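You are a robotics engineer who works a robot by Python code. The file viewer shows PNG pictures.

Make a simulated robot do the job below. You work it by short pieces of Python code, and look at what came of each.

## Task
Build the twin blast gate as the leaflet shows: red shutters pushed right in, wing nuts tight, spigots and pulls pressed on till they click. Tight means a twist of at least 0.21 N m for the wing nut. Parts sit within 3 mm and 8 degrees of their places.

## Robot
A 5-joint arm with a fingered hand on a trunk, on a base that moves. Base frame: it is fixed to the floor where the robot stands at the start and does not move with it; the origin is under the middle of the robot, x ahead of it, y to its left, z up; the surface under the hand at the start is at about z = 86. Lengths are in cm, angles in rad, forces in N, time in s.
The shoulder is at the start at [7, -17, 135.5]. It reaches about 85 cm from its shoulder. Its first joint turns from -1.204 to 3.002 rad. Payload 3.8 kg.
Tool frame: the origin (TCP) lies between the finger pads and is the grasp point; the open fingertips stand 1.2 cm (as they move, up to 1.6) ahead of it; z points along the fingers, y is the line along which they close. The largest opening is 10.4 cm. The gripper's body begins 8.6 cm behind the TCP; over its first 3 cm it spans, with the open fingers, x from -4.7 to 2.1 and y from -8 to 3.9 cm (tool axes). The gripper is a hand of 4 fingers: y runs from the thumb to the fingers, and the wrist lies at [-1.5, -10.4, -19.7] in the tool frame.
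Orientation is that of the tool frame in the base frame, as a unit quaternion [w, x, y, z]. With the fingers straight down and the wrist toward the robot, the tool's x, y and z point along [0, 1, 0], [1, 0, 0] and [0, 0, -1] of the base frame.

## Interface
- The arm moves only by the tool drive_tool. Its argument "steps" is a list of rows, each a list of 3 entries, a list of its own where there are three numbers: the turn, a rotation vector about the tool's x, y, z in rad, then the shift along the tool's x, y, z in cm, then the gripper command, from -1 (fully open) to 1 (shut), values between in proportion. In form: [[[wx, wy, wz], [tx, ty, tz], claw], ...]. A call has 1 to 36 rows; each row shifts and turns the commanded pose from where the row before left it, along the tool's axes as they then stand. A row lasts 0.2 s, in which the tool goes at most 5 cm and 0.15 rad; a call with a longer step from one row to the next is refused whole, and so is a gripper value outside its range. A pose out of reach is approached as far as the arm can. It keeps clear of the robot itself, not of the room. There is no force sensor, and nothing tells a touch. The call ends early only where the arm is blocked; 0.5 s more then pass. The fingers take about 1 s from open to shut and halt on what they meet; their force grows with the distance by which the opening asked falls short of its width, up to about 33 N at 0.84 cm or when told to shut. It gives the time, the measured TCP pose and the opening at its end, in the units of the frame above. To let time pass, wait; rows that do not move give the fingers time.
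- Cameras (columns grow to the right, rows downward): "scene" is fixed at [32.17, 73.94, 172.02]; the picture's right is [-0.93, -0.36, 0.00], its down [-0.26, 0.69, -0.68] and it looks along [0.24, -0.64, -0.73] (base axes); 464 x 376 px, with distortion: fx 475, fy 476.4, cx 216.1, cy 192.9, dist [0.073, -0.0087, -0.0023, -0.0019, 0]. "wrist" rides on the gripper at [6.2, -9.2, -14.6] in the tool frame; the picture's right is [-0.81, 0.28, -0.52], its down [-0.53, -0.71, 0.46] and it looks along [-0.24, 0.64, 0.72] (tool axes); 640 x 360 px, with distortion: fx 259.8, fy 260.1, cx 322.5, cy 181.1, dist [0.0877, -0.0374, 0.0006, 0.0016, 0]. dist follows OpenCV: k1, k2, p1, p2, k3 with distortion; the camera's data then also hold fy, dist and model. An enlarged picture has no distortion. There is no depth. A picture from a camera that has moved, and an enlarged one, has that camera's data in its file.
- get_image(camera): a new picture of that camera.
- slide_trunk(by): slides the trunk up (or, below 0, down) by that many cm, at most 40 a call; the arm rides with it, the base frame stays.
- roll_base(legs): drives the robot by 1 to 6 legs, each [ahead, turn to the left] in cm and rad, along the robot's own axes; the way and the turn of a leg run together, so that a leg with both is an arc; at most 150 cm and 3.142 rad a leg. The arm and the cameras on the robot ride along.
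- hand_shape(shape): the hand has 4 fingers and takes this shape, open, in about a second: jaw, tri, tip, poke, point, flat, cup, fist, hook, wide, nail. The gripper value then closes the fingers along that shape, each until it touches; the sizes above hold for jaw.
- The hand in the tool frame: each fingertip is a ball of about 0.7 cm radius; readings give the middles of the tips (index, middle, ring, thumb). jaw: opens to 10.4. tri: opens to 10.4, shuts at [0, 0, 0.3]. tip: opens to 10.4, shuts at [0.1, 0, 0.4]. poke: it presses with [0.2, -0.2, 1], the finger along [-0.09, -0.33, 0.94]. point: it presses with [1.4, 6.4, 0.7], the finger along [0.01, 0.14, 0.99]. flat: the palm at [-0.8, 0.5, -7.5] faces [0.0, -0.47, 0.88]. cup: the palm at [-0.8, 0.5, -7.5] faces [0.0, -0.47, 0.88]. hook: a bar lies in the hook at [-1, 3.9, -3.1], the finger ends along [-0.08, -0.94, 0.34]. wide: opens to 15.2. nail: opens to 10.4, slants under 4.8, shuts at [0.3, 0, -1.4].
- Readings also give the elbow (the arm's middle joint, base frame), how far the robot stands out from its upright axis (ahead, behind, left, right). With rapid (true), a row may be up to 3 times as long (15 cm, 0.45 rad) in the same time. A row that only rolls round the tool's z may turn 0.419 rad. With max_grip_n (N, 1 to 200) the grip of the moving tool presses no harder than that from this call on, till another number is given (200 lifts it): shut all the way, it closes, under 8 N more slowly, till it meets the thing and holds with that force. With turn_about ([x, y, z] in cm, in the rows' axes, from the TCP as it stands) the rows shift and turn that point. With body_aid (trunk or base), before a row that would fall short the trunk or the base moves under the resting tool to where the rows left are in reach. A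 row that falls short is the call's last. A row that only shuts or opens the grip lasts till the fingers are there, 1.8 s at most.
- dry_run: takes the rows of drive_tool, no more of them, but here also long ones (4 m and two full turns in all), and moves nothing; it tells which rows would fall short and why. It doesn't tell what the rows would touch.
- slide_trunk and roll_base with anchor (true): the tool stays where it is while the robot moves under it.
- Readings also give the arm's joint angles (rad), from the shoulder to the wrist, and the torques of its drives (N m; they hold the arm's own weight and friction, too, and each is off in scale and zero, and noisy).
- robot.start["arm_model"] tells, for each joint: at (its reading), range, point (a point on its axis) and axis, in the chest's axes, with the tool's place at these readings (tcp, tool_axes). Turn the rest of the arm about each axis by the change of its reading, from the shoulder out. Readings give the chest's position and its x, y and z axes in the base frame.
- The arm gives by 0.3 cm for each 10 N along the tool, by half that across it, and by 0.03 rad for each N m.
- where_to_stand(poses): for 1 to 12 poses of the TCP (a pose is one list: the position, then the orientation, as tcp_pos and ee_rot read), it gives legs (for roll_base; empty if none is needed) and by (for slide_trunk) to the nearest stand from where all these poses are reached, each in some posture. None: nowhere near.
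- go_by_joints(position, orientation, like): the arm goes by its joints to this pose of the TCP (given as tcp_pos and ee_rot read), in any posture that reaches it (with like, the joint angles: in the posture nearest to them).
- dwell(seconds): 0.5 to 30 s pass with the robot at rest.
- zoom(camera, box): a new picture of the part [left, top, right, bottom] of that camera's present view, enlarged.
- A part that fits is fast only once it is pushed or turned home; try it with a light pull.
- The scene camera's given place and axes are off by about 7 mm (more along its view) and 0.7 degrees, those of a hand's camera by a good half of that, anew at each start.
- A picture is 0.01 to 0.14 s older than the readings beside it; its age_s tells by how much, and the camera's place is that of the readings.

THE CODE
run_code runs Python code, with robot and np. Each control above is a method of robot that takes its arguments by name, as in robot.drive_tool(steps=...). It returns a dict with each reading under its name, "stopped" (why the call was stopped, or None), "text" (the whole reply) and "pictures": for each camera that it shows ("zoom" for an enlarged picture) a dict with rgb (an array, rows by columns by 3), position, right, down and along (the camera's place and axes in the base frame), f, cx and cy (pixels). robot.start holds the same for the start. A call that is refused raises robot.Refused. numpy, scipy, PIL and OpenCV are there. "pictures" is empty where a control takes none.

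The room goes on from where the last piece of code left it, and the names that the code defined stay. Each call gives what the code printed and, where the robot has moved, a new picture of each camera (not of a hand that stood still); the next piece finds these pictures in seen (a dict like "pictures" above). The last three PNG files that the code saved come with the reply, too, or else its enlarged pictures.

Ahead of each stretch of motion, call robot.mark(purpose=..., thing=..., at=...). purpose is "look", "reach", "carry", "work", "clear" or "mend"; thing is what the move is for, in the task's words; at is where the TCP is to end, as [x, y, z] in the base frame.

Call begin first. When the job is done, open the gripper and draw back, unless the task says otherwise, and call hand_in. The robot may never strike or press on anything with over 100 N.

Request:
begin()

```text
The code runs in /workdir/runs/start0.
time_s: 0.0
tcp_pos: [49.96, -32.36, 102.93]
ee_rot: [-0.001, 0.707, 0.707, 0.0]
grip_width: 10.36
shape: jaw
fingertips: [[0.54, 5.77, 0.33], [-1.07, 5.93, 0.39], [-2.84, 5.89, 0.03], [-0.07, -5.92, 0.22]]
joint angles: [-0.925, 2.396, 0.0, 2.002, 0.0, -0.431, 2.396]
joint torques: [12.4, 5.65, -0.76, -1.41, -0.07, -0.44, 0.26]
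elbow: [28.85, -39.88, 148.2]
trunk travel left (down, up): [-80.8, 13.2]
robot x, y, heading: [0.06, 0.28, 0.001]
stands out: [57.7, 27.2, 30.9, 47.5]
chest position: [-0.04, -0.09, 135.53]
chest axes: [[1.0, 0.0, -0.0001], [0.0, 1.0, 0.0002], [0.0001, -0.0002, 1.0]]
at 0 s; pictures: scene, wrist
```

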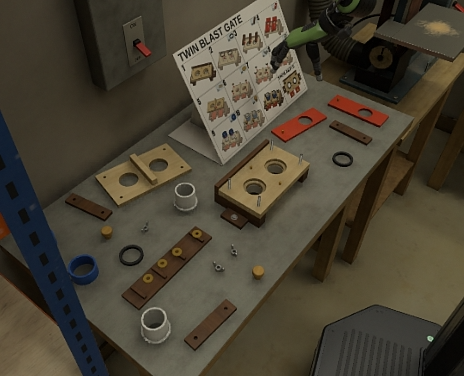

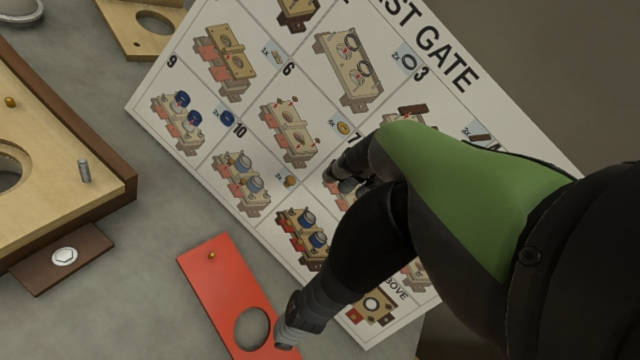

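```python
import json
print(robot.start.keys())
print(robot.start['text'])
print(robot.start['arm_model'])
for k,v in robot.start['pictures'].items():
    print(k,{kk:(vv if kk!='rgb' else vv.shape) for kk,vv in v.items()})
r=robot.zoom(camera='scene',box=[165,0,315,165])
z=r['pictures']['zoom']
print({kk:(vv if kk!='rgb' else vv.shape) for kk,vv in z.items()})
print(r['text'])
```

```text
dict_keys(['stopped', 'text', 'time_s', 'tcp_pos', 'ee_rot', 'grip_width', 'shape', 'fingertips', 'joint angles', 'joint torques', 'elbow', 'trunk travel left (down, up)', 'robot x, y, heading', 'stands out', 'chest position', 'chest axes', 'pictures', 'arm_model'])
time_s: 0.0
tcp_pos: [49.96, -32.36, 102.93]
ee_rot: [-0.001, 0.707, 0.707, 0.0]
grip_width: 10.36
shape: jaw
fingertips: [[0.54, 5.77, 0.33], [-1.07, 5.93, 0.39], [-2.84, 5.89, 0.03], [-0.07, -5.92, 0.22]]
joint angles: [-0.925, 2.396, 0.0, 2.002, 0.0, -0.431, 2.396]
joint torques: [12.4, 5.65, -0.76, -1.41, -0.07, -0.44, 0.26]
elbow: [28.85, -39.88, 148.2]
trunk travel left (down, up): [-80.8, 13.2]
robot x, y, heading: [0.06, 0.28, 0.001]
stands out: [57.7, 27.2, 30.9, 47.5]
chest position: [-0.04, -0.09, 135.53]
chest axes: [[1.0, 0.0, -0.0001], [0.0, 1.0, 0.0002], [0.0001, -0.0002, 1.0]]
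{'at': [-0.92485, 2.39651, 0.0, 2.00137, 0.0, -0.4304, 2.39651], 'range': [[-1.15192, 2.96706], [-0.40143, 2.56563], [0.0, 0.0], [0.03491, 2.51327], [0.0, 0.0], [-2.00713, 2.00713], [-3.00197, 3.00197]], 'point': [[6.99, -10.01, 0.01], [6.99, -16.93, 0.01], [12.97, -23.83, 4.52], [28.7, -39.95, 12.67], [33.77, -39.21, 4.62], [39.59, -33.76, -12.93], [42.9, -33.76, -17.32]], 'axis': [[0.0, -1.0, 0.0002], [-0.602, 0.0002, 0.7985], [0.0, 0.0, 0.0], [0.5415, 0.7351, 0.408], [0.0, 0.0, 0.0], [0.5415, 0.7351, 0.408], [0.6018, 0.0, -0.7986]], 'slides': [False, False, False, False, False, False, False], 'tcp': [50.04, -32.26, -32.66], 'tool_axes': [[0.0, 1.0, -0.0001], [1.0, 0.0, 0.0], [0.0, -0.0001, -1.0]]}
scene {'position': array([ 32.17,  73.94, 172.02]), 'right': array([-0.9343, -0.3565,  0.    ]), 'down': array([-0.2613,  0.685 , -0.6801]), 'along': array([ 0.2424, -0.6354, -0.7331]), 'f': 475.0, 'cx': 216.1, 'cy': 192.9, 'fy': 476.4, 'dist': array([ 0.073 , -0.0087, -0.0023, -0.0019,  0.    ]), 'model': 'radial', 'age_s': 0.13, 'rgb': (376, 464, 3)}
wrist {'position': array([ 40.82, -26.07, 117.61]), 'right': array([ 0.2746, -0.8105,  0.5175]), 'down': array([-0.7134, -0.5325, -0.4555]), 'along': array([ 0.6447, -0.244 , -0.7244]), 'f': 259.8, 'cx': 322.5, 'cy': 181.1, 'fy': 260.1, 'dist': array([ 0.0877, -0.0374,  0.0006,  0.0016,  0.    ]), 'model': 'radial', 'age_s': 0.043, 'rgb': (360, 640, 3)}
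{'position': array([ 32.17,  73.94, 172.02]), 'right': array([-0.9343, -0.3565,  0.    ]), 'down': array([-0.2613,  0.685 , -0.6801]), 'along': array([ 0.2424, -0.6354, -0.7331]), 'f': 1115.1, 'cx': 175.9, 'cy': 445.1, 'age_s': 0.13, 'rgb': (380, 464, 3)}
2.35 times; it has an f, cx and cy of its own
at 0 s; pictures: 002_zoom.png
```

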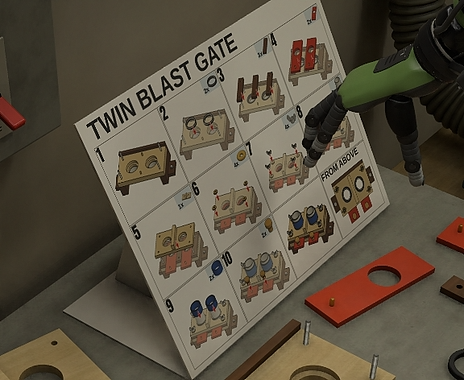

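```python
import cv2
from PIL import Image
def zm(cam,box):
    r=robot.zoom(camera=cam,box=list(box)); return r['pictures']['zoom']
def save(name,rgb,scale=1):
    im=Image.fromarray(rgb)
    if scale!=1: im=im.resize((int(im.width*scale),int(im.height*scale)),Image.LANCZOS)
    im.save(name)
Z={}
boxes={'a':[175,35,252,98],'b':[235,0,312,63],'c':[190,75,267,138],'d':[235,50,312,113],'e':[200,105,277,168]}
for k,b in boxes.items():
    Z[k]=zm('scene',b); print(Z[k]['f'],Z[k]['rgb'].shape)
save('a.png',Z['a']['rgb'],2.2);save('b.png',Z['b']['rgb'],2.2);save('c.png',Z['c']['rgb'],2.2)
```

```text
2875.1 (380, 464, 3)
2884.8 (380, 464, 3)
2868.7 (380, 464, 3)
2875.1 (380, 464, 3)
2865.5 (380, 464, 3)
at 0 s; pictures: a.png, b.png, c.png
```

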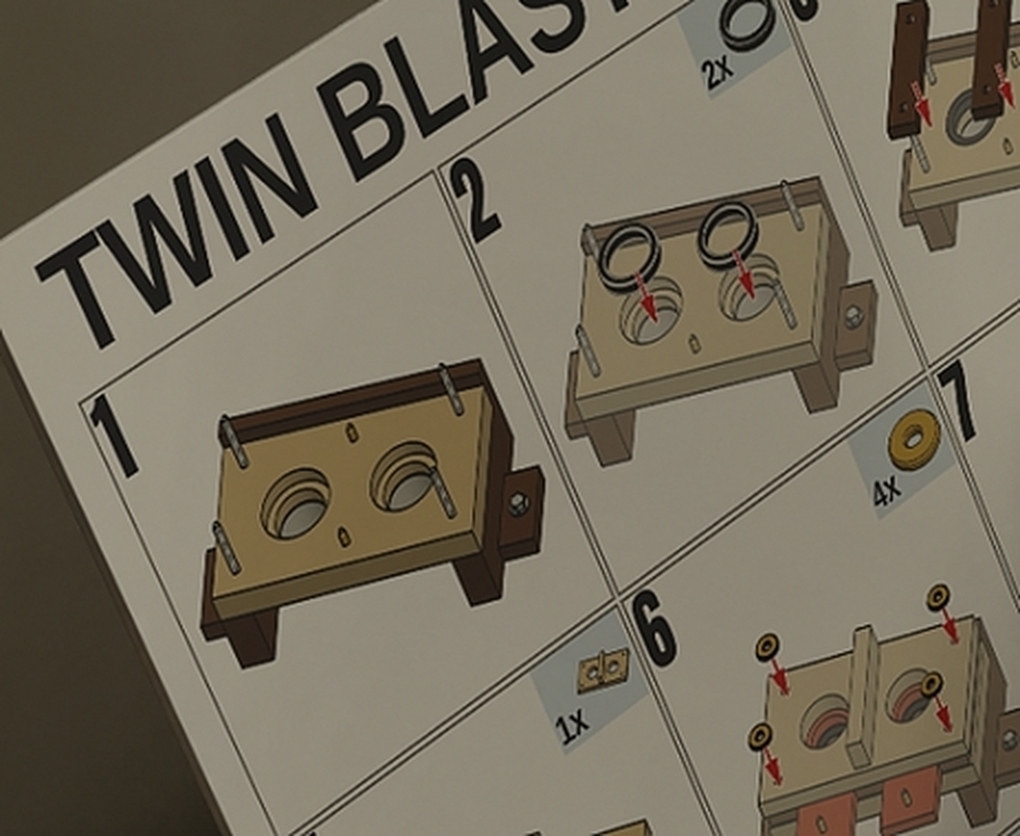

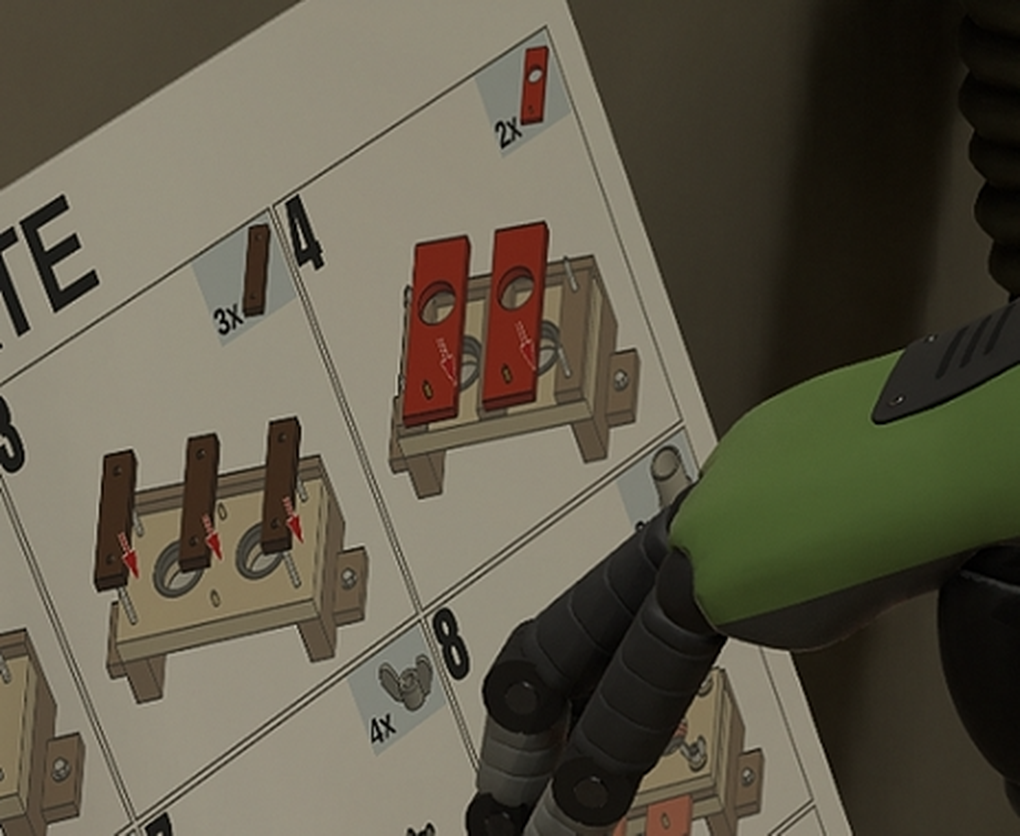

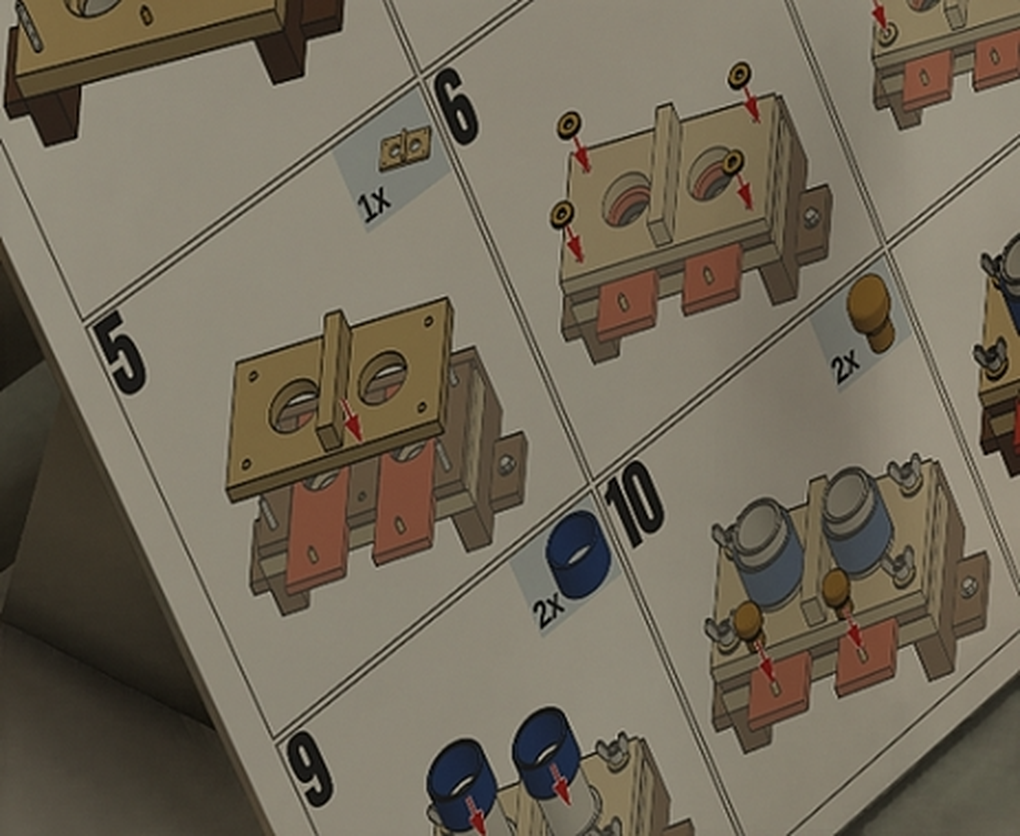

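```python
save('a.png',Z['d']['rgb'],2.2);save('b.png',Z['e']['rgb'],2.2)
w=zm('wrist',[140,0,460,360]); print(w['rgb'].shape,w['f']); save('c.png',w['rgb'],2)
```

```text
(358, 640, 3) 267.1
at 0 s; pictures: a.png, b.png, c.png
```

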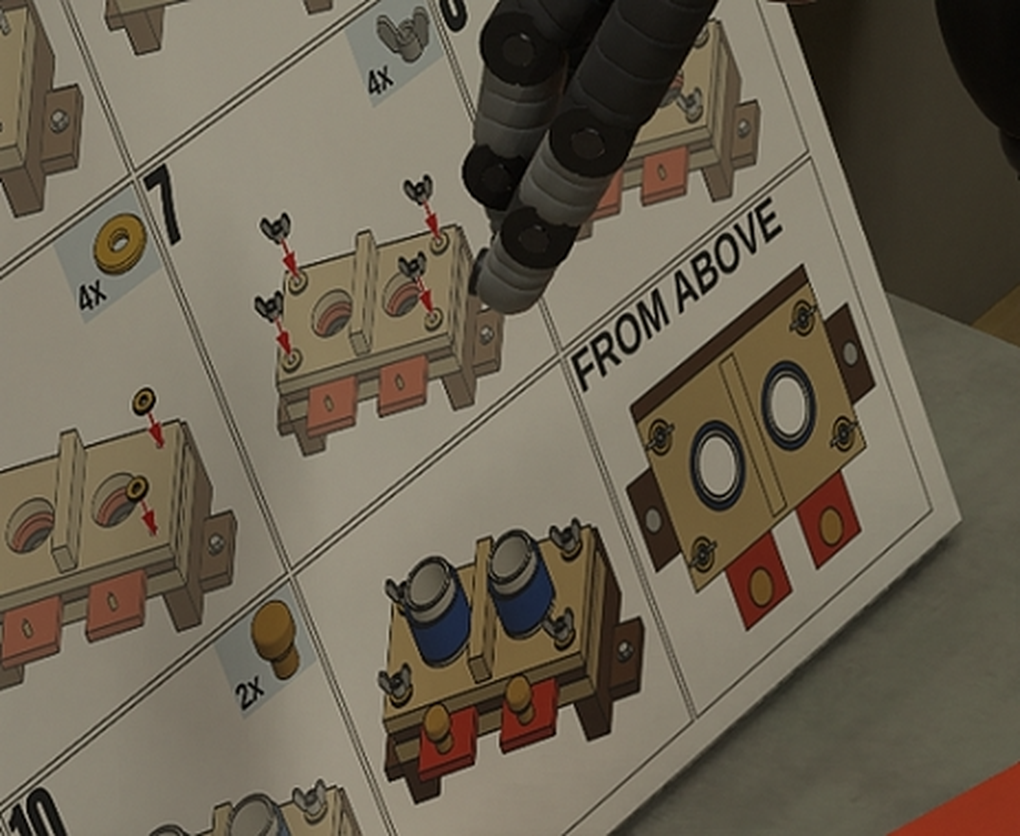

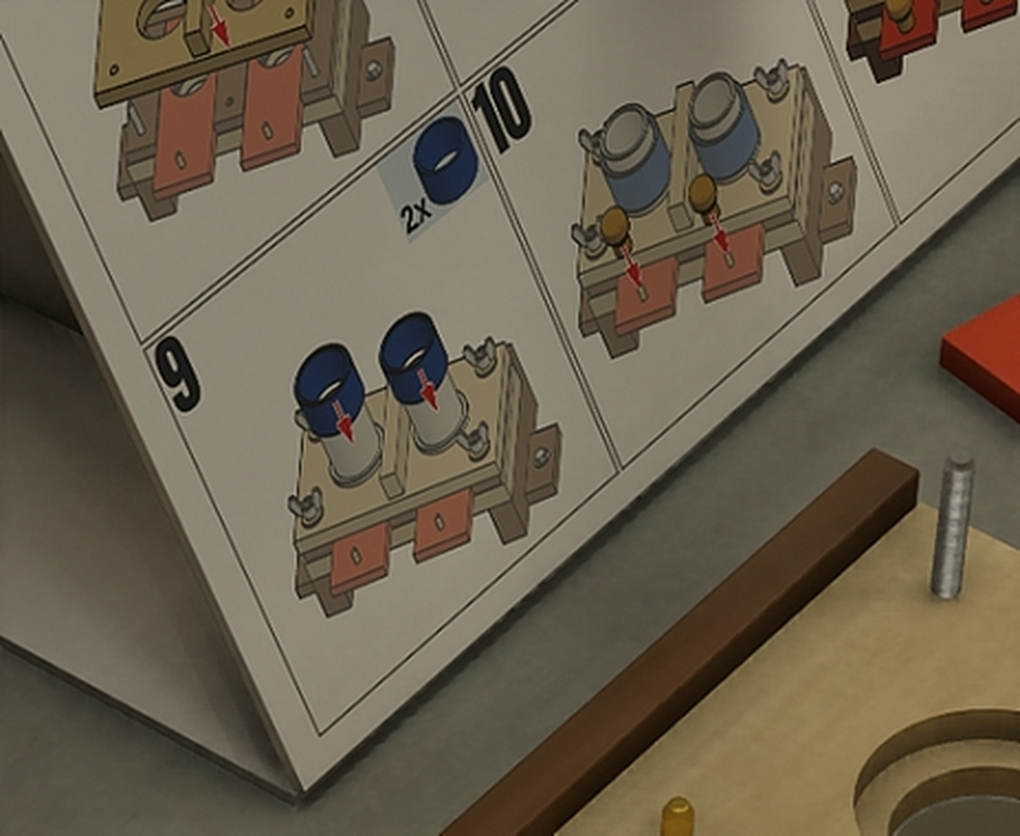

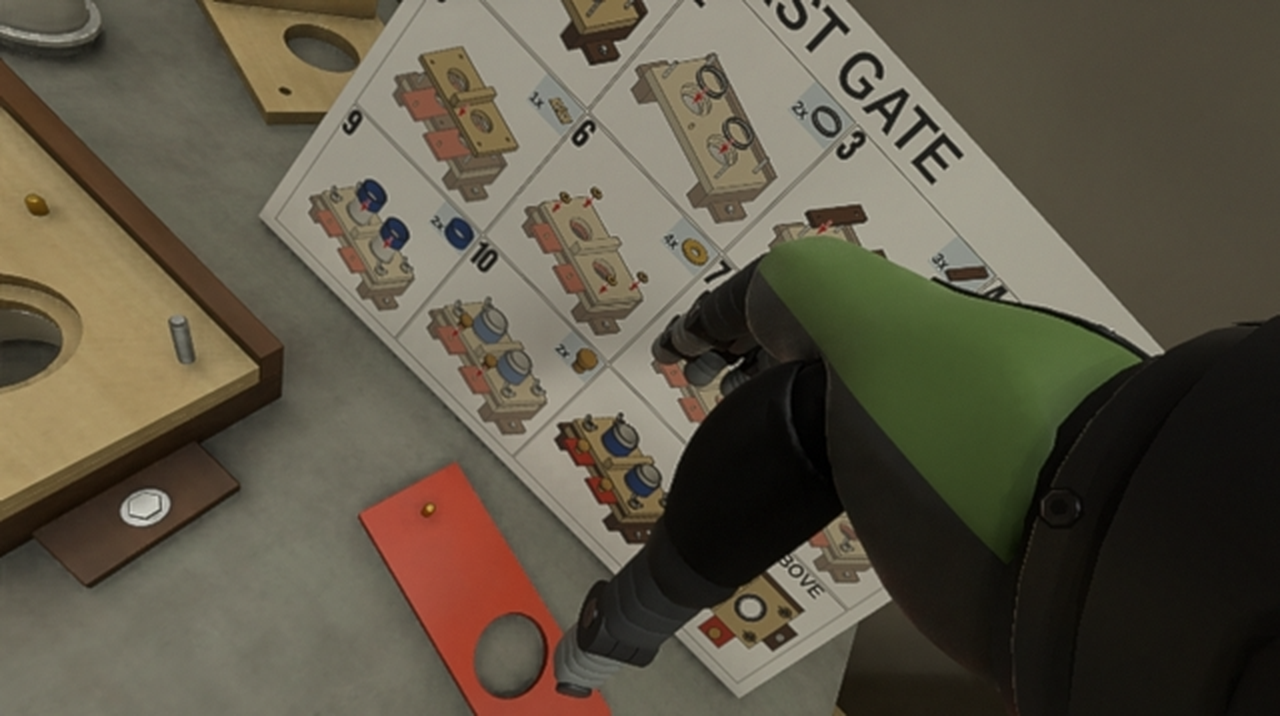

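```python
boxes={'base':[210,135,315,230],'right':[265,85,415,185],'left1':[55,135,215,255]}
for k,b in boxes.items():
    Z[k]=zm('scene',b); print(Z[k]['f'],Z[k]['rgb'].shape)
save('a.png',Z['base']['rgb'],2.2);save('b.png',Z['right']['rgb'],2.2);save('c.png',Z['left1']['rgb'],2.2)
```

```text
1908.3 (380, 464, 3)
1487.5 (380, 464, 3)
1391.7 (380, 464, 3)
at 0 s; pictures: a.png, b.png, c.png
```

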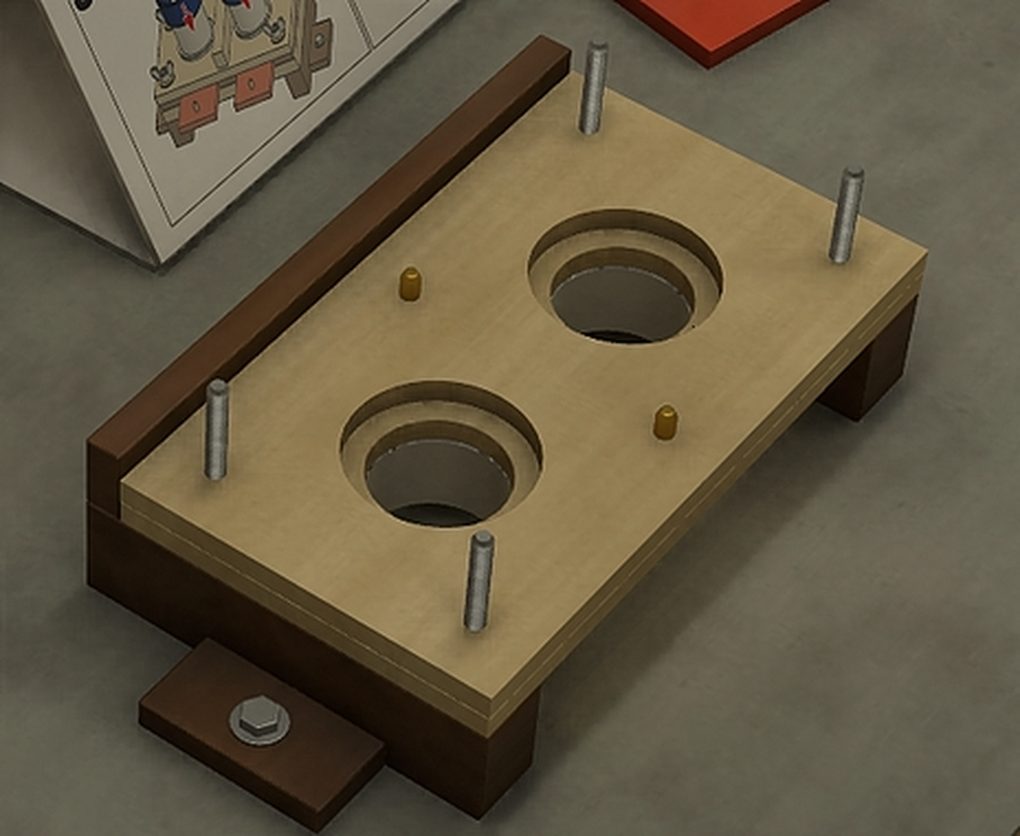

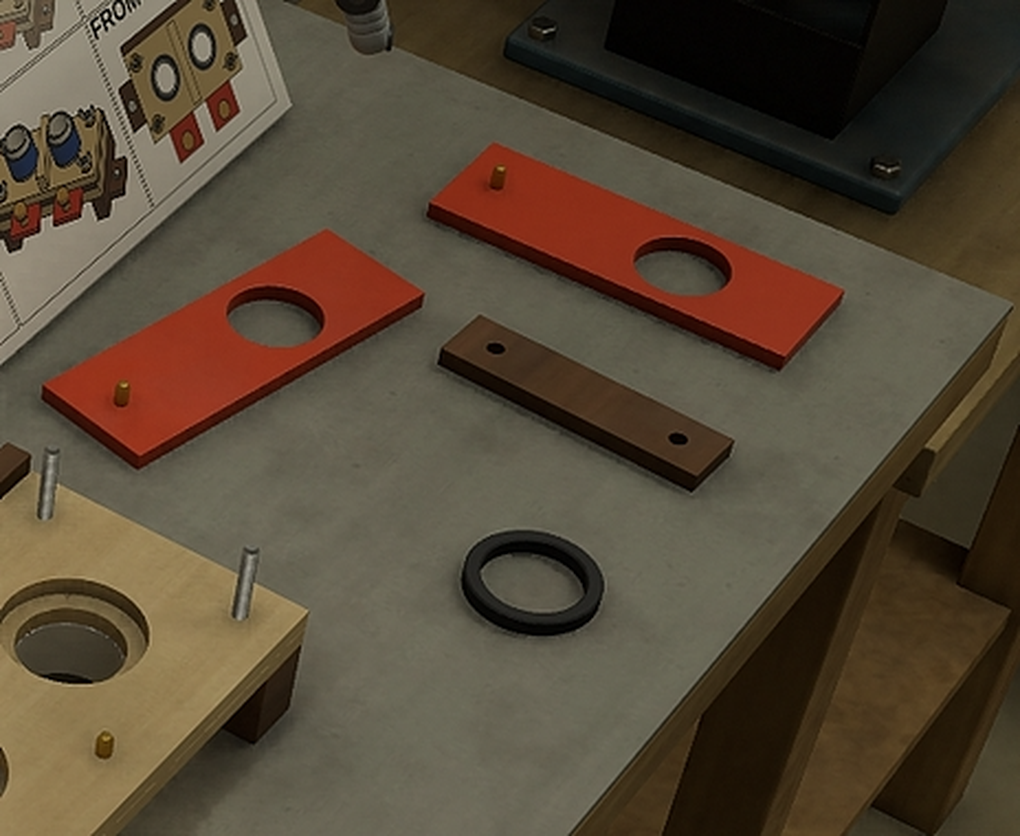

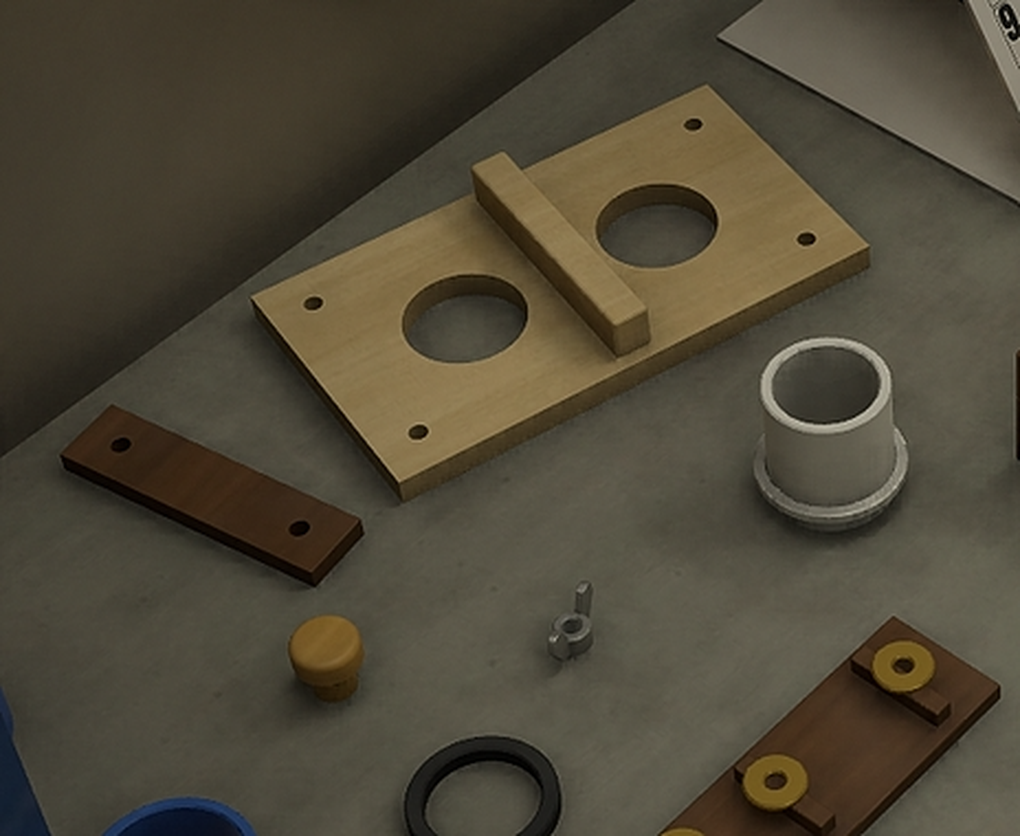

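```python
boxes={'l2':[55,205,215,320],'l3':[130,235,280,360],'all':[0,0,464,376]}
for k,b in boxes.items():
    Z[k]=zm('scene',b); print(Z[k]['f'],Z[k]['rgb'].shape)
save('a.png',Z['l2']['rgb'],2.2);save('b.png',Z['l3']['rgb'],2.2);save('c.png',Z['all']['rgb'],2.5)
```

```text
1391.0 (380, 464, 3)
1460.2 (380, 464, 3)
482.8 (380, 464, 3)
at 0 s; pictures: a.png, b.png, c.png
```

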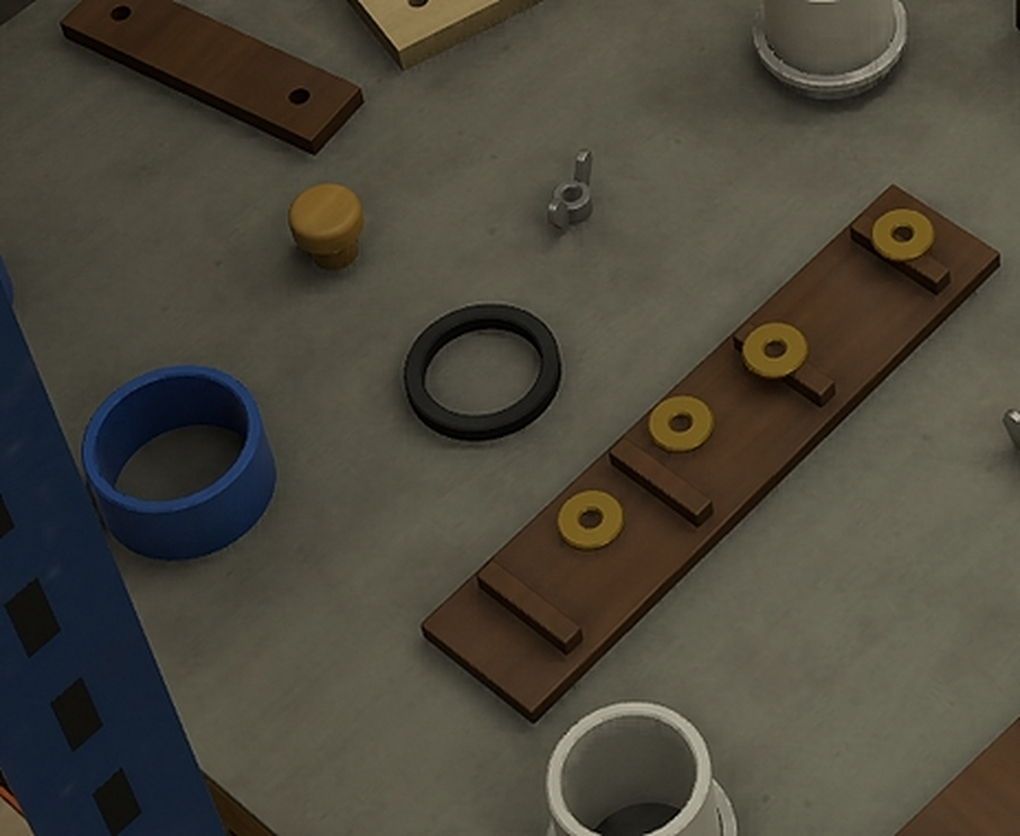

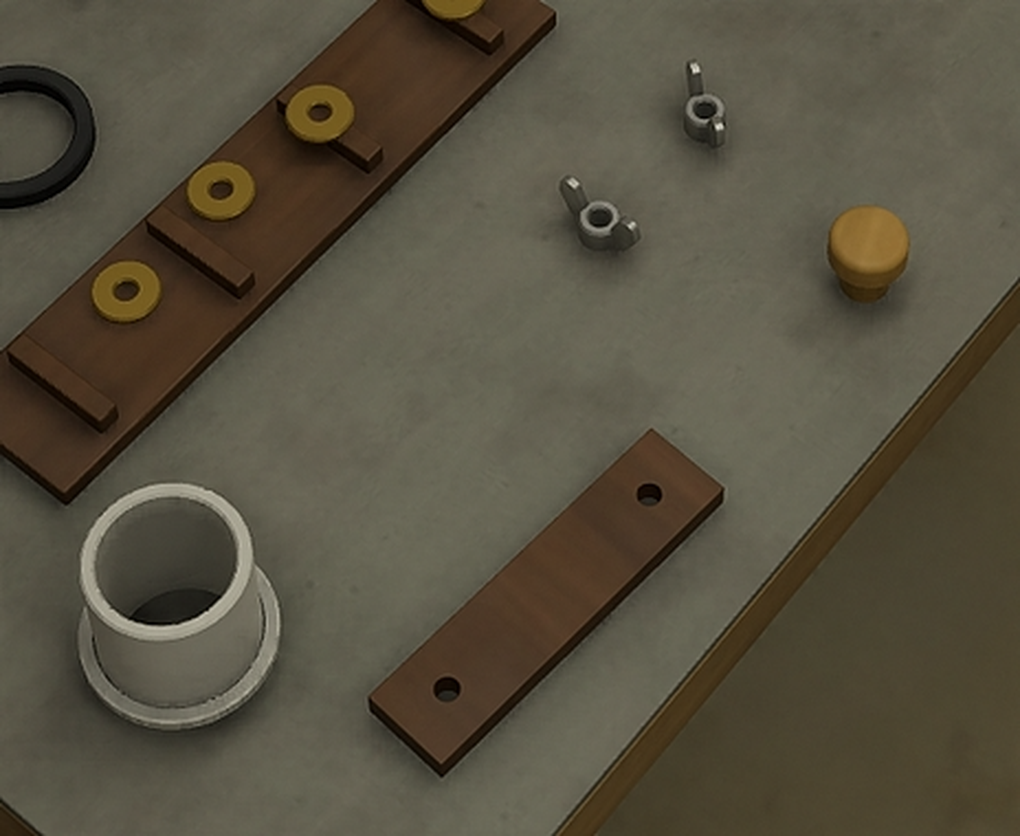

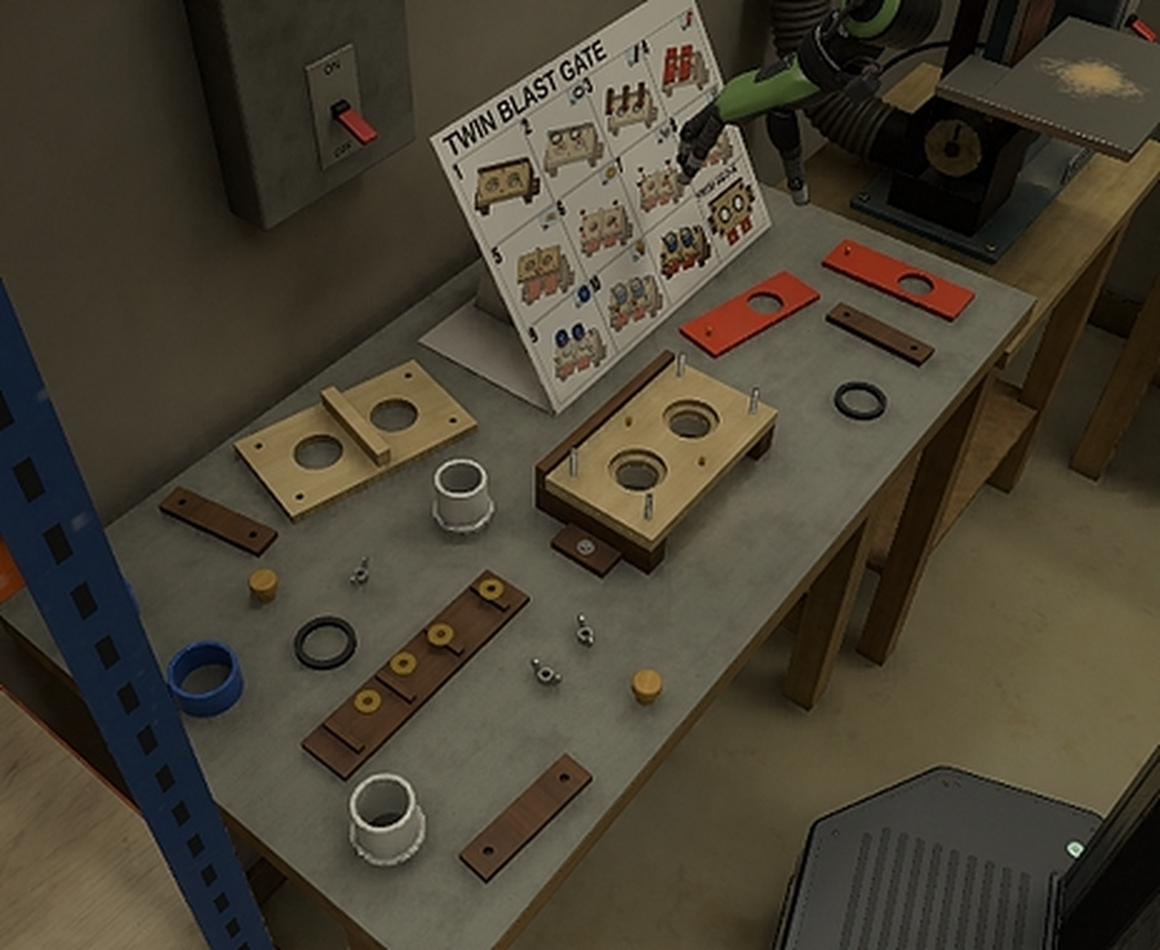

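```python
import time, os
print(os.cpu_count())
from scipy.spatial.transform import Rotation as Rot
from scipy.optimize import least_squares
np.set_printoptions(precision=3,suppress=True,linewidth=160)
def ray(p,u,v):
    if 'dist' in p and p.get('dist') is not None:
        K=np.array([[p['f'],0,p['cx']],[0,p['fy'],p['cy']],[0,0,1]])
        x,y=cv2.undistortPoints(np.array([[[u,v]]],float),K,np.array(p['dist']))[0,0]
    else:
        x=(u-p['cx'])/p['f']; y=(v-p['cy'])/p['f']
    d=x*np.array(p['right'])+y*np.array(p['down'])+np.array(p['along'])
    return np.array(p['position']),d/np.linalg.norm(d)
def onz(p,u,v,z):
    o,d=ray(p,u,v); return o+d*(z-o[2])/d[2]
def S(k,u,v,z,s=2.2):
    return onz(Z[k],(u+.5)/s-.5,(v+.5)/s-.5,z)
print('table corner',S('right',1015,303,86),S('right',570,828,86),S('l3',1018,280,86),S('l3',560,830,86))
print('back edge',S('left1',0,457,86),S('left1',635,0,86))
print('base foot',S('base',87,583,86),S('base',483,820,86),S('base',533,772,86),S('base',860,421,86),S('base',905,375,86))
for z in (89.5,90,90.5,91):
    print(z,'plate corners',S('base',122,483,z),S('base',491,700,z),S('base',928,250,z),S('base',570,72,z))
z=90.4
print('studs',[S('base',*p,z) for p in [(215,474),(476,625),(840,259),(590,129)]])
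print('pins',[S('base',*p,z) for p in [(410,296),(665,434)]])
print('holes',[S('base',*p,z) for p in [(442,453),(625,276)]])
print('shutA',[S('right',*p,86.6) for p in [(42,388),(138,456),(425,294),(328,229)]])
print('shutB',[S('right',*p,86.6) for p in [(428,205),(782,357),(844,293),(495,143)]])
print('stripR',[S('right',*p,86.6) for p in [(438,351),(694,477),(734,441),(480,315),(496,348),(678,438)]])
print('ringR',[S('right',*p,86.6) for p in [(462,578),(604,578),(533,577)]])
print('cover',[S('left1',*p,87.2) for p in [(250,297),(402,484),(869,246),(707,85),(313,303),(418,432),(806,239),(693,124)]])
print('stripL',[S('left1',*p,86.6) for p in [(61,457),(314,572),(361,518),(110,405),(121,444),(299,527)]])
print('stripF',[S('l3',*p,86.6) for p in [(369,700),(442,766),(724,488),(652,429),(447,688),(649,494)]])
print('ringL',S('l2',482,367,86.6))
print('washers',[S('l2',*p,z) for p,z in [((903,233),87.5),((775,348),87.5),((681,422),86.9),((590,518),86.9)]])
print('nuts',S('l2',571,195,87),S('l3',705,108,87),S('l3',600,217,87))
print('pulls',S('l2',326,212,89),S('l3',869,238,89))
print('spigots',S('left1',826,385,92),S('l3',167,560,92))
print('sleeve',S('l2',172,440,89))
```

```text
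2
table corner [ 18.126 -48.058  86.   ] [ 30.154 -11.471  86.   ] [39.303 17.068 86.   ] [46.301 38.832 86.   ]
back edge [95.896 15.726 86.   ] [ 85.255 -17.024  86.   ]
base foot [60.01   2.089 86.   ] [47.348  6.165 86.   ] [46.597  4.145 86.   ] [ 41.643 -11.554  86.   ] [ 40.878 -13.82   86.   ]
89.5 plate corners [59.293  1.296 89.5  ] [47.715  5.079 89.5  ] [ 41.086 -15.385  89.5  ] [ 52.784 -19.106  89.5  ]
90 plate corners [59.129  1.737 90.   ] [47.621  5.496 90.   ] [ 41.032 -14.844  90.   ] [ 52.659 -18.542  90.   ]
90.5 plate corners [58.965  2.177 90.5  ] [47.527  5.914 90.5  ] [ 40.978 -14.303  90.5  ] [ 52.534 -17.978  90.5  ]
91 plate corners [58.8    2.617 91.   ] [47.433  6.331 91.   ] [ 40.924 -13.762  91.   ] [ 52.409 -17.415  91.   ]
studs [array([56.792,  0.894, 90.4  ]), array([48.664,  3.539, 90.4  ]), array([ 43.213, -13.171,  90.4  ]), array([ 51.306, -15.901,  90.4  ])]
pins [array([54.031, -7.451, 90.4  ]), array([45.955, -4.829, 90.4  ])]
holes [array([51.359, -2.009, 90.4  ]), array([ 48.662, -10.357,  90.4  ])]
shutA [array([ 54.512, -27.486,  86.6  ]), array([ 49.775, -24.821,  86.6  ]), array([ 41.295, -39.045,  86.6  ]), array([ 46.089, -41.964,  86.6  ])]
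shutB [array([ 42.453, -45.158,  86.6  ]), array([ 26.794, -40.167,  86.6  ]), array([ 24.959, -45.35 ,  86.6  ]), array([ 40.637, -50.66 ,  86.6  ])]
stripR [array([ 40.017, -35.534,  86.6  ]), array([ 28.998, -31.406,  86.6  ]), array([ 27.849, -34.158,  86.6  ]), array([ 38.874, -38.478,  86.6  ]), array([ 37.835, -36.573,  86.6  ]), array([ 29.961, -33.547,  86.6  ])]
ringR [array([ 36.358, -22.38 ,  86.6  ]), array([ 31.297, -24.311,  86.6  ]), array([ 33.838, -23.401,  86.6  ])]
cover [array([90.665,  5.898, 87.2  ]), array([80.385, 12.39 , 87.2  ]), array([69.185, -5.354, 87.2  ]), array([ 79.278, -11.835,  87.2  ]), array([88.199,  5.31 , 87.2  ]), array([81.087,  9.879, 87.2  ]), array([71.682, -4.828, 87.2  ]), array([78.789, -9.418, 87.2  ])]
stripL [array([93.317, 15.317, 86.6  ]), array([81.639, 16.847, 86.6  ]), array([81.325, 13.967, 86.6  ]), array([93.055, 12.373, 86.6  ]), array([91.574, 13.949, 86.6  ]), array([83.235, 15.162, 86.6  ])]
stripF [array([52.615, 37.465, 86.6  ]), array([49.937, 38.533, 86.6  ]), array([45.442, 27.576, 86.6  ]), array([48.117, 26.477, 86.6  ]), array([50.694, 36.346, 86.6  ]), array([47.453, 28.555, 86.6  ])]
ringL [71.236 23.614 86.6  ]
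washers [array([59.768, 13.823, 87.5  ]), array([61.933, 19.913, 87.5  ]), array([63.839, 23.415, 86.9  ]), array([65.   , 27.875, 86.9  ])]
nuts [71.596 16.093 87.   ] [50.479 15.018 87.   ] [52.172 20.175 87.   ]
pulls [78.228 21.14  89.   ] [43.729 19.218 89.   ]
spigots [65.749  6.268 92.   ] [58.102 38.007 92.   ]
sleeve [78.172 31.179 89.   ]
at 0 s; pictures: none, as the robot has not moved
```

```python
AM=robot.start['arm_model']
JI=[0,1,3,5,6]
AX=np.array([AM['axis'][i] for i in JI]);AX/=np.linalg.norm(AX,axis=1)[:,None]
PT=np.array([AM['point'][i] for i in JI]); AT=np.array([AM['at'][i] for i in JI]); RG=np.array([AM['range'][i] for i in JI])
T0p=np.array(AM['tcp']); T0R=np.array(AM['tool_axes']).T
def rod(a,t):
    K=np.array([[0,-a[2],a[1]],[a[2],0,-a[0]],[-a[1],a[0],0]])
    return np.eye(3)+np.sin(t)*K+(1-np.cos(t))*K@K
def Rz(t): return np.array([[np.cos(t),-np.sin(t),0],[np.sin(t),np.cos(t),0],[0,0,1]])
def fk_chest(q,full=False):
    R=np.eye(3);p=np.zeros(3);pts=[];axs=[]
    for i in range(5):
        pts.append(R@PT[i]+p);axs.append(R@AX[i])
        Ri=rod(AX[i],q[i]-AT[i]); p=R@(PT[i]-Ri@PT[i])+p; R=R@Ri
    if full: return R@T0p+p,R@T0R,np.array(pts),np.array(axs)
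    return R@T0p+p,R@T0R
def fk(q,h,base,full=False):
    Rb=Rz(base[2]);pb=np.array([base[0],base[1],h])
    o=fk_chest(q,True)
    if full: return Rb@o[0]+pb,Rb@o[1],o[2]@Rb.T+pb,o[3]@Rb.T
    return Rb@o[0]+pb,Rb@o[1]
def rotvec(R):
    c=np.clip((np.trace(R)-1)/2,-1,1);t=np.arccos(c)
    v=np.array([R[2,1]-R[1,2],R[0,2]-R[2,0],R[1,0]-R[0,1]])
    if t<1e-6: return v/2
    if t>3.1: return Rot.from_matrix(R).as_rotvec()
    return v/(2*np.sin(t))*t
def ik(p,R,base,q0=None,h0=135.5,it=40):
    q=np.array(AT if q0 is None else q0,float);h=h0
    for k in range(it):
        pp,RR,pts,axs=fk(q,h,base,True)
        e=np.r_[p-pp,30*rotvec(R@RR.T)]
        if np.linalg.norm(e)<1e-3: break
        J=np.zeros((6,6))
        J[:3,:5]=np.cross(axs,pp-pts).T;J[3:,:5]=30*axs.T;J[2,5]=30
        d=np.linalg.solve(J.T@J+0.05*np.eye(6),J.T@e)
        m=np.abs(d).max()
        if m>0.35:d*=0.35/m
        q=np.clip(q+d[:5],RG[:,0],RG[:,1]);h=np.clip(h+30*d[5],100,148.7)
    return q,h,np.linalg.norm(e)
def Rdown(yaw):
    # tool y points along (cos yaw, sin yaw)
    y=np.array([np.cos(yaw),np.sin(yaw),0]);z=np.array([0,0,-1.]);return np.c_[np.cross(y,z),y,z]
print(fk(AT,135.53,[0,0,0]))
for P in [(50,-6,92),(34,-23,87),(34,-45,87),(48,-33,87),(49,32,87),(71,23,87),(87,14,87)]:
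    print(P)
    for yaw in range(-120,150,15):
        q,h,e=ik(np.array(P,float),Rdown(np.radians(yaw)),[0,0,0])
        if e<0.05: print('   ',yaw,q,round(h,1))
```

```text
(array([ 50.04, -32.26, 102.87]), array([[ 0.,  1.,  0.],
       [ 1.,  0., -0.],
       [-0.,  0., -1.]]))
(50, -6, 92)
(34, -23, 87)
    30 [-0.865  1.954  2.472 -0.57   1.542] 120.8
    45 [-0.879  1.975  2.366 -0.314  1.346] 121.9
    60 [-0.889  2.049  2.275 -0.076  1.195] 122.1
    75 [-0.893  2.149  2.196  0.142  1.06 ] 121.5
    90 [-0.897  2.262  2.13   0.338  0.925] 120.5
    105 [-0.907  2.384  2.071  0.508  0.78 ] 119.5
    120 [-0.937  2.512  2.017  0.64   0.618] 119.1
(34, -45, 87)
    -30 [-1.016  1.646  2.024 -0.76   2.082] 131.0
    -15 [-0.929  1.488  1.925 -0.511  1.697] 132.5
    0 [-0.925  1.479  1.825 -0.254  1.479] 133.2
    15 [-0.948  1.532  1.735 -0.008  1.32 ] 133.0
    30 [-0.98   1.612  1.652  0.225  1.182] 132.0
    45 [-1.017  1.706  1.573  0.442  1.046] 130.7
    60 [-1.062  1.808  1.499  0.638  0.905] 129.4
    75 [-1.12   1.915  1.427  0.809  0.751] 128.2
(48, -33, 87)
    0 [-0.925  2.309  2.041 -0.47   2.309] 120.7
    15 [-0.825  2.205  1.991 -0.226  2.003] 118.7
    30 [-0.775  2.17   1.909  0.035  1.771] 117.2
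    45 [-0.743  2.186  1.814  0.305  1.588] 115.1
    60 [-0.71   2.236  1.712  0.583  1.435] 111.8
    75 [-0.662  2.314  1.601  0.88   1.306] 106.7
(49, 32, 87)
(71, 23, 87)
(87, 14, 87)
at 0 s; pictures: none, as the robot has not moved
```

```python
SH=PT[1].copy();EL=PT[2].copy();WR=PT[3].copy()
n0=AX[2];a20=AX[1];b0=np.cross(n0,a20)
ua=(EL-SH)@a20;ub=(EL-SH)@b0;L2=np.linalg.norm(WR-EL)
Wt=T0R.T@(WR-T0p);At=T0R.T@AX[4];Nt=T0R.T@n0
print(ua,ub,L2,Wt,At)
def sang(u,v,ax): return np.arctan2(np.sum(np.cross(u,v)*ax,-1),np.sum(u*v,-1)-np.sum(u*ax,-1)*np.sum(v*ax,-1))
def wrapto(q,lo): return (q-lo)%(2*np.pi)+lo
HS=np.arange(10,80,0.5)
def ikall(p,R,base=(0,0,0),marg=0.0,hr=(54.7,148.7)):
    """all solutions (q,h)"""
    Rb=Rz(base[2]);pl=Rb.T@(np.array(p,float)-[base[0],base[1],0]);Rl=Rb.T@R
    W=pl+Rl@Wt-SH;a=Rl@At
    hs=pl[2]+HS-10
    out=[]
    def ev(hs,s1,s2):
        Wv=W[None]-np.c_[0*hs,0*hs,hs]
        n=s1*np.cross(a,Wv);n/=np.linalg.norm(n,axis=1)[:,None]
        a2=s2*np.c_[n[:,2],0*hs,-n[:,0]];a2/=np.linalg.norm(a2,axis=1)[:,None]
        E=ua*a2+ub*np.cross(n,a2)
        return np.linalg.norm(Wv-E,axis=1)-L2,Wv,n,a2,E
    for s1 in(1,-1):
        for s2 in(1,-1):
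            f=ev(hs,s1,s2)[0]
            for i in np.where((f[:-1]*f[1:]<0)&(np.abs(f[:-1]-f[1:])<5))[0]:
                h=hs[i]+0.5*f[i]/(f[i]-f[i+1])
                if not hr[0]<=h<=hr[1]: continue
                _,Wv,n,a2,E=[x[0] for x in ev(np.array([h]),s1,s2)]
                d1=sang(a20,a2,AX[0]);R1=rod(AX[0],d1)
                d2=sang(R1@n0,n,a2);R2=R1@rod(AX[1],d2)
                d3=sang(R2@(WR-EL),Wv-E,n);R3=R2@rod(AX[2],d3)
                d4=sang(R3@AX[4],a,n)
                d5=sang(n,Rl@Nt,a)
                q=wrapto(AT+[d1,d2,d3,d4,d5],RG.mean(1)-np.pi)
                if np.all(q>=RG[:,0]+marg)&np.all(q<=RG[:,1]-marg): out.append((q,h))
    return out
t=time.time();print(ikall([49.96,-32.36,102.93],Rdown(0)),time.time()-t)
import matplotlib
matplotlib.use('Agg')
import matplotlib.pyplot as plt
xs=np.arange(20,90,3.);ys=np.arange(-80,50,3.)
fig,axs=plt.subplots(3,6,figsize=(20,14))
for ax,yaw in zip(axs.ravel(),range(-120,240,20)):
    M=np.full((len(xs),len(ys)),np.nan)
    for i,x in enumerate(xs):
        for j,y in enumerate(ys):
            s=ikall([x,y,88],Rdown(np.radians(yaw)),marg=0.03)
            if s: M[i,j]=max(h for q,h in s)
    im=ax.pcolormesh(ys,xs,M,vmin=100,vmax=149,cmap='turbo');ax.invert_xaxis();ax.set_title(yaw);ax.set_aspect(1);ax.grid()
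plt.colorbar(im);plt.tight_layout();plt.savefig('a.png',dpi=80);plt.close()
```

```text
-2.965004675074961 33.9518606826586 28.50031929645702 [ -1.502 -10.45  -19.73 ] [0.    0.602 0.799]
[(array([-0.925,  2.391,  2.002, -0.431,  2.391]), np.float64(135.65737804909037))] 0.0019397735595703125
Traceback (most recent call last):
  File "code8", line 37, in <module>
    import matplotlib
ModuleNotFoundError: No module named 'matplotlib'
at 0 s; pictures: none, as the robot has not moved
```

```python
xs=np.arange(20,90,3.);ys=np.arange(-80,50,3.)
def reachmap(Rf,yaws,name,z=88):
    tiles=[]
    for yaw in yaws:
        M=np.full((len(xs),len(ys)),np.nan)
        for i,x in enumerate(xs):
            for j,y in enumerate(ys):
                s=ikall([x,y,z],Rf(np.radians(yaw)),marg=0.03)
                if s: M[i,j]=max(h for q,h in s)
        g=np.clip((np.nan_to_num(M,nan=100)-100)/49*255,0,255).astype(np.uint8)
        c=cv2.applyColorMap(g,cv2.COLORMAP_TURBO)[:,:,::-1].copy();c[np.isnan(M)]=255
        c=cv2.resize(c[::-1,::-1],None,fx=8,fy=8,interpolation=cv2.INTER_NEAREST)
        for y in range(-80,50,20):
            u=int((ys[-1]-y)/3*8+4);cv2.line(c,(u,0),(u,c.shape[0]),(128,128,128),1);cv2.putText(c,str(y),(u,c.shape[0]-3),0,0.35,(0,0,0))
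        for x in range(20,90,20):
            v=int((xs[-1]-x)/3*8+4);cv2.line(c,(0,v),(c.shape[1],v),(128,128,128),1);cv2.putText(c,str(x),(0,v),0,0.35,(0,0,0))
        cv2.putText(c,'yaw %d'%yaw,(30,15),0,0.6,(0,0,0),2)
        tiles.append(np.pad(c,((2,2),(2,2),(0,0))))
    while len(tiles)%4: tiles.append(tiles[0]*0)
    img=np.vstack([np.hstack(tiles[i:i+4]) for i in range(0,len(tiles),4)])
    bar=cv2.applyColorMap(np.tile(np.linspace(0,255,img.shape[1]).astype(np.uint8),(20,1)),cv2.COLORMAP_TURBO)[:,:,::-1].copy()
    for h in range(100,150,5): cv2.putText(bar,str(h),(int((h-100)/49*img.shape[1]),15),0,0.5,(255,255,255))
    save(name,np.vstack([img,bar]))
reachmap(Rdown,range(-120,240,18),'a.png')
```

```text
at 0 s; pictures: a.png
```

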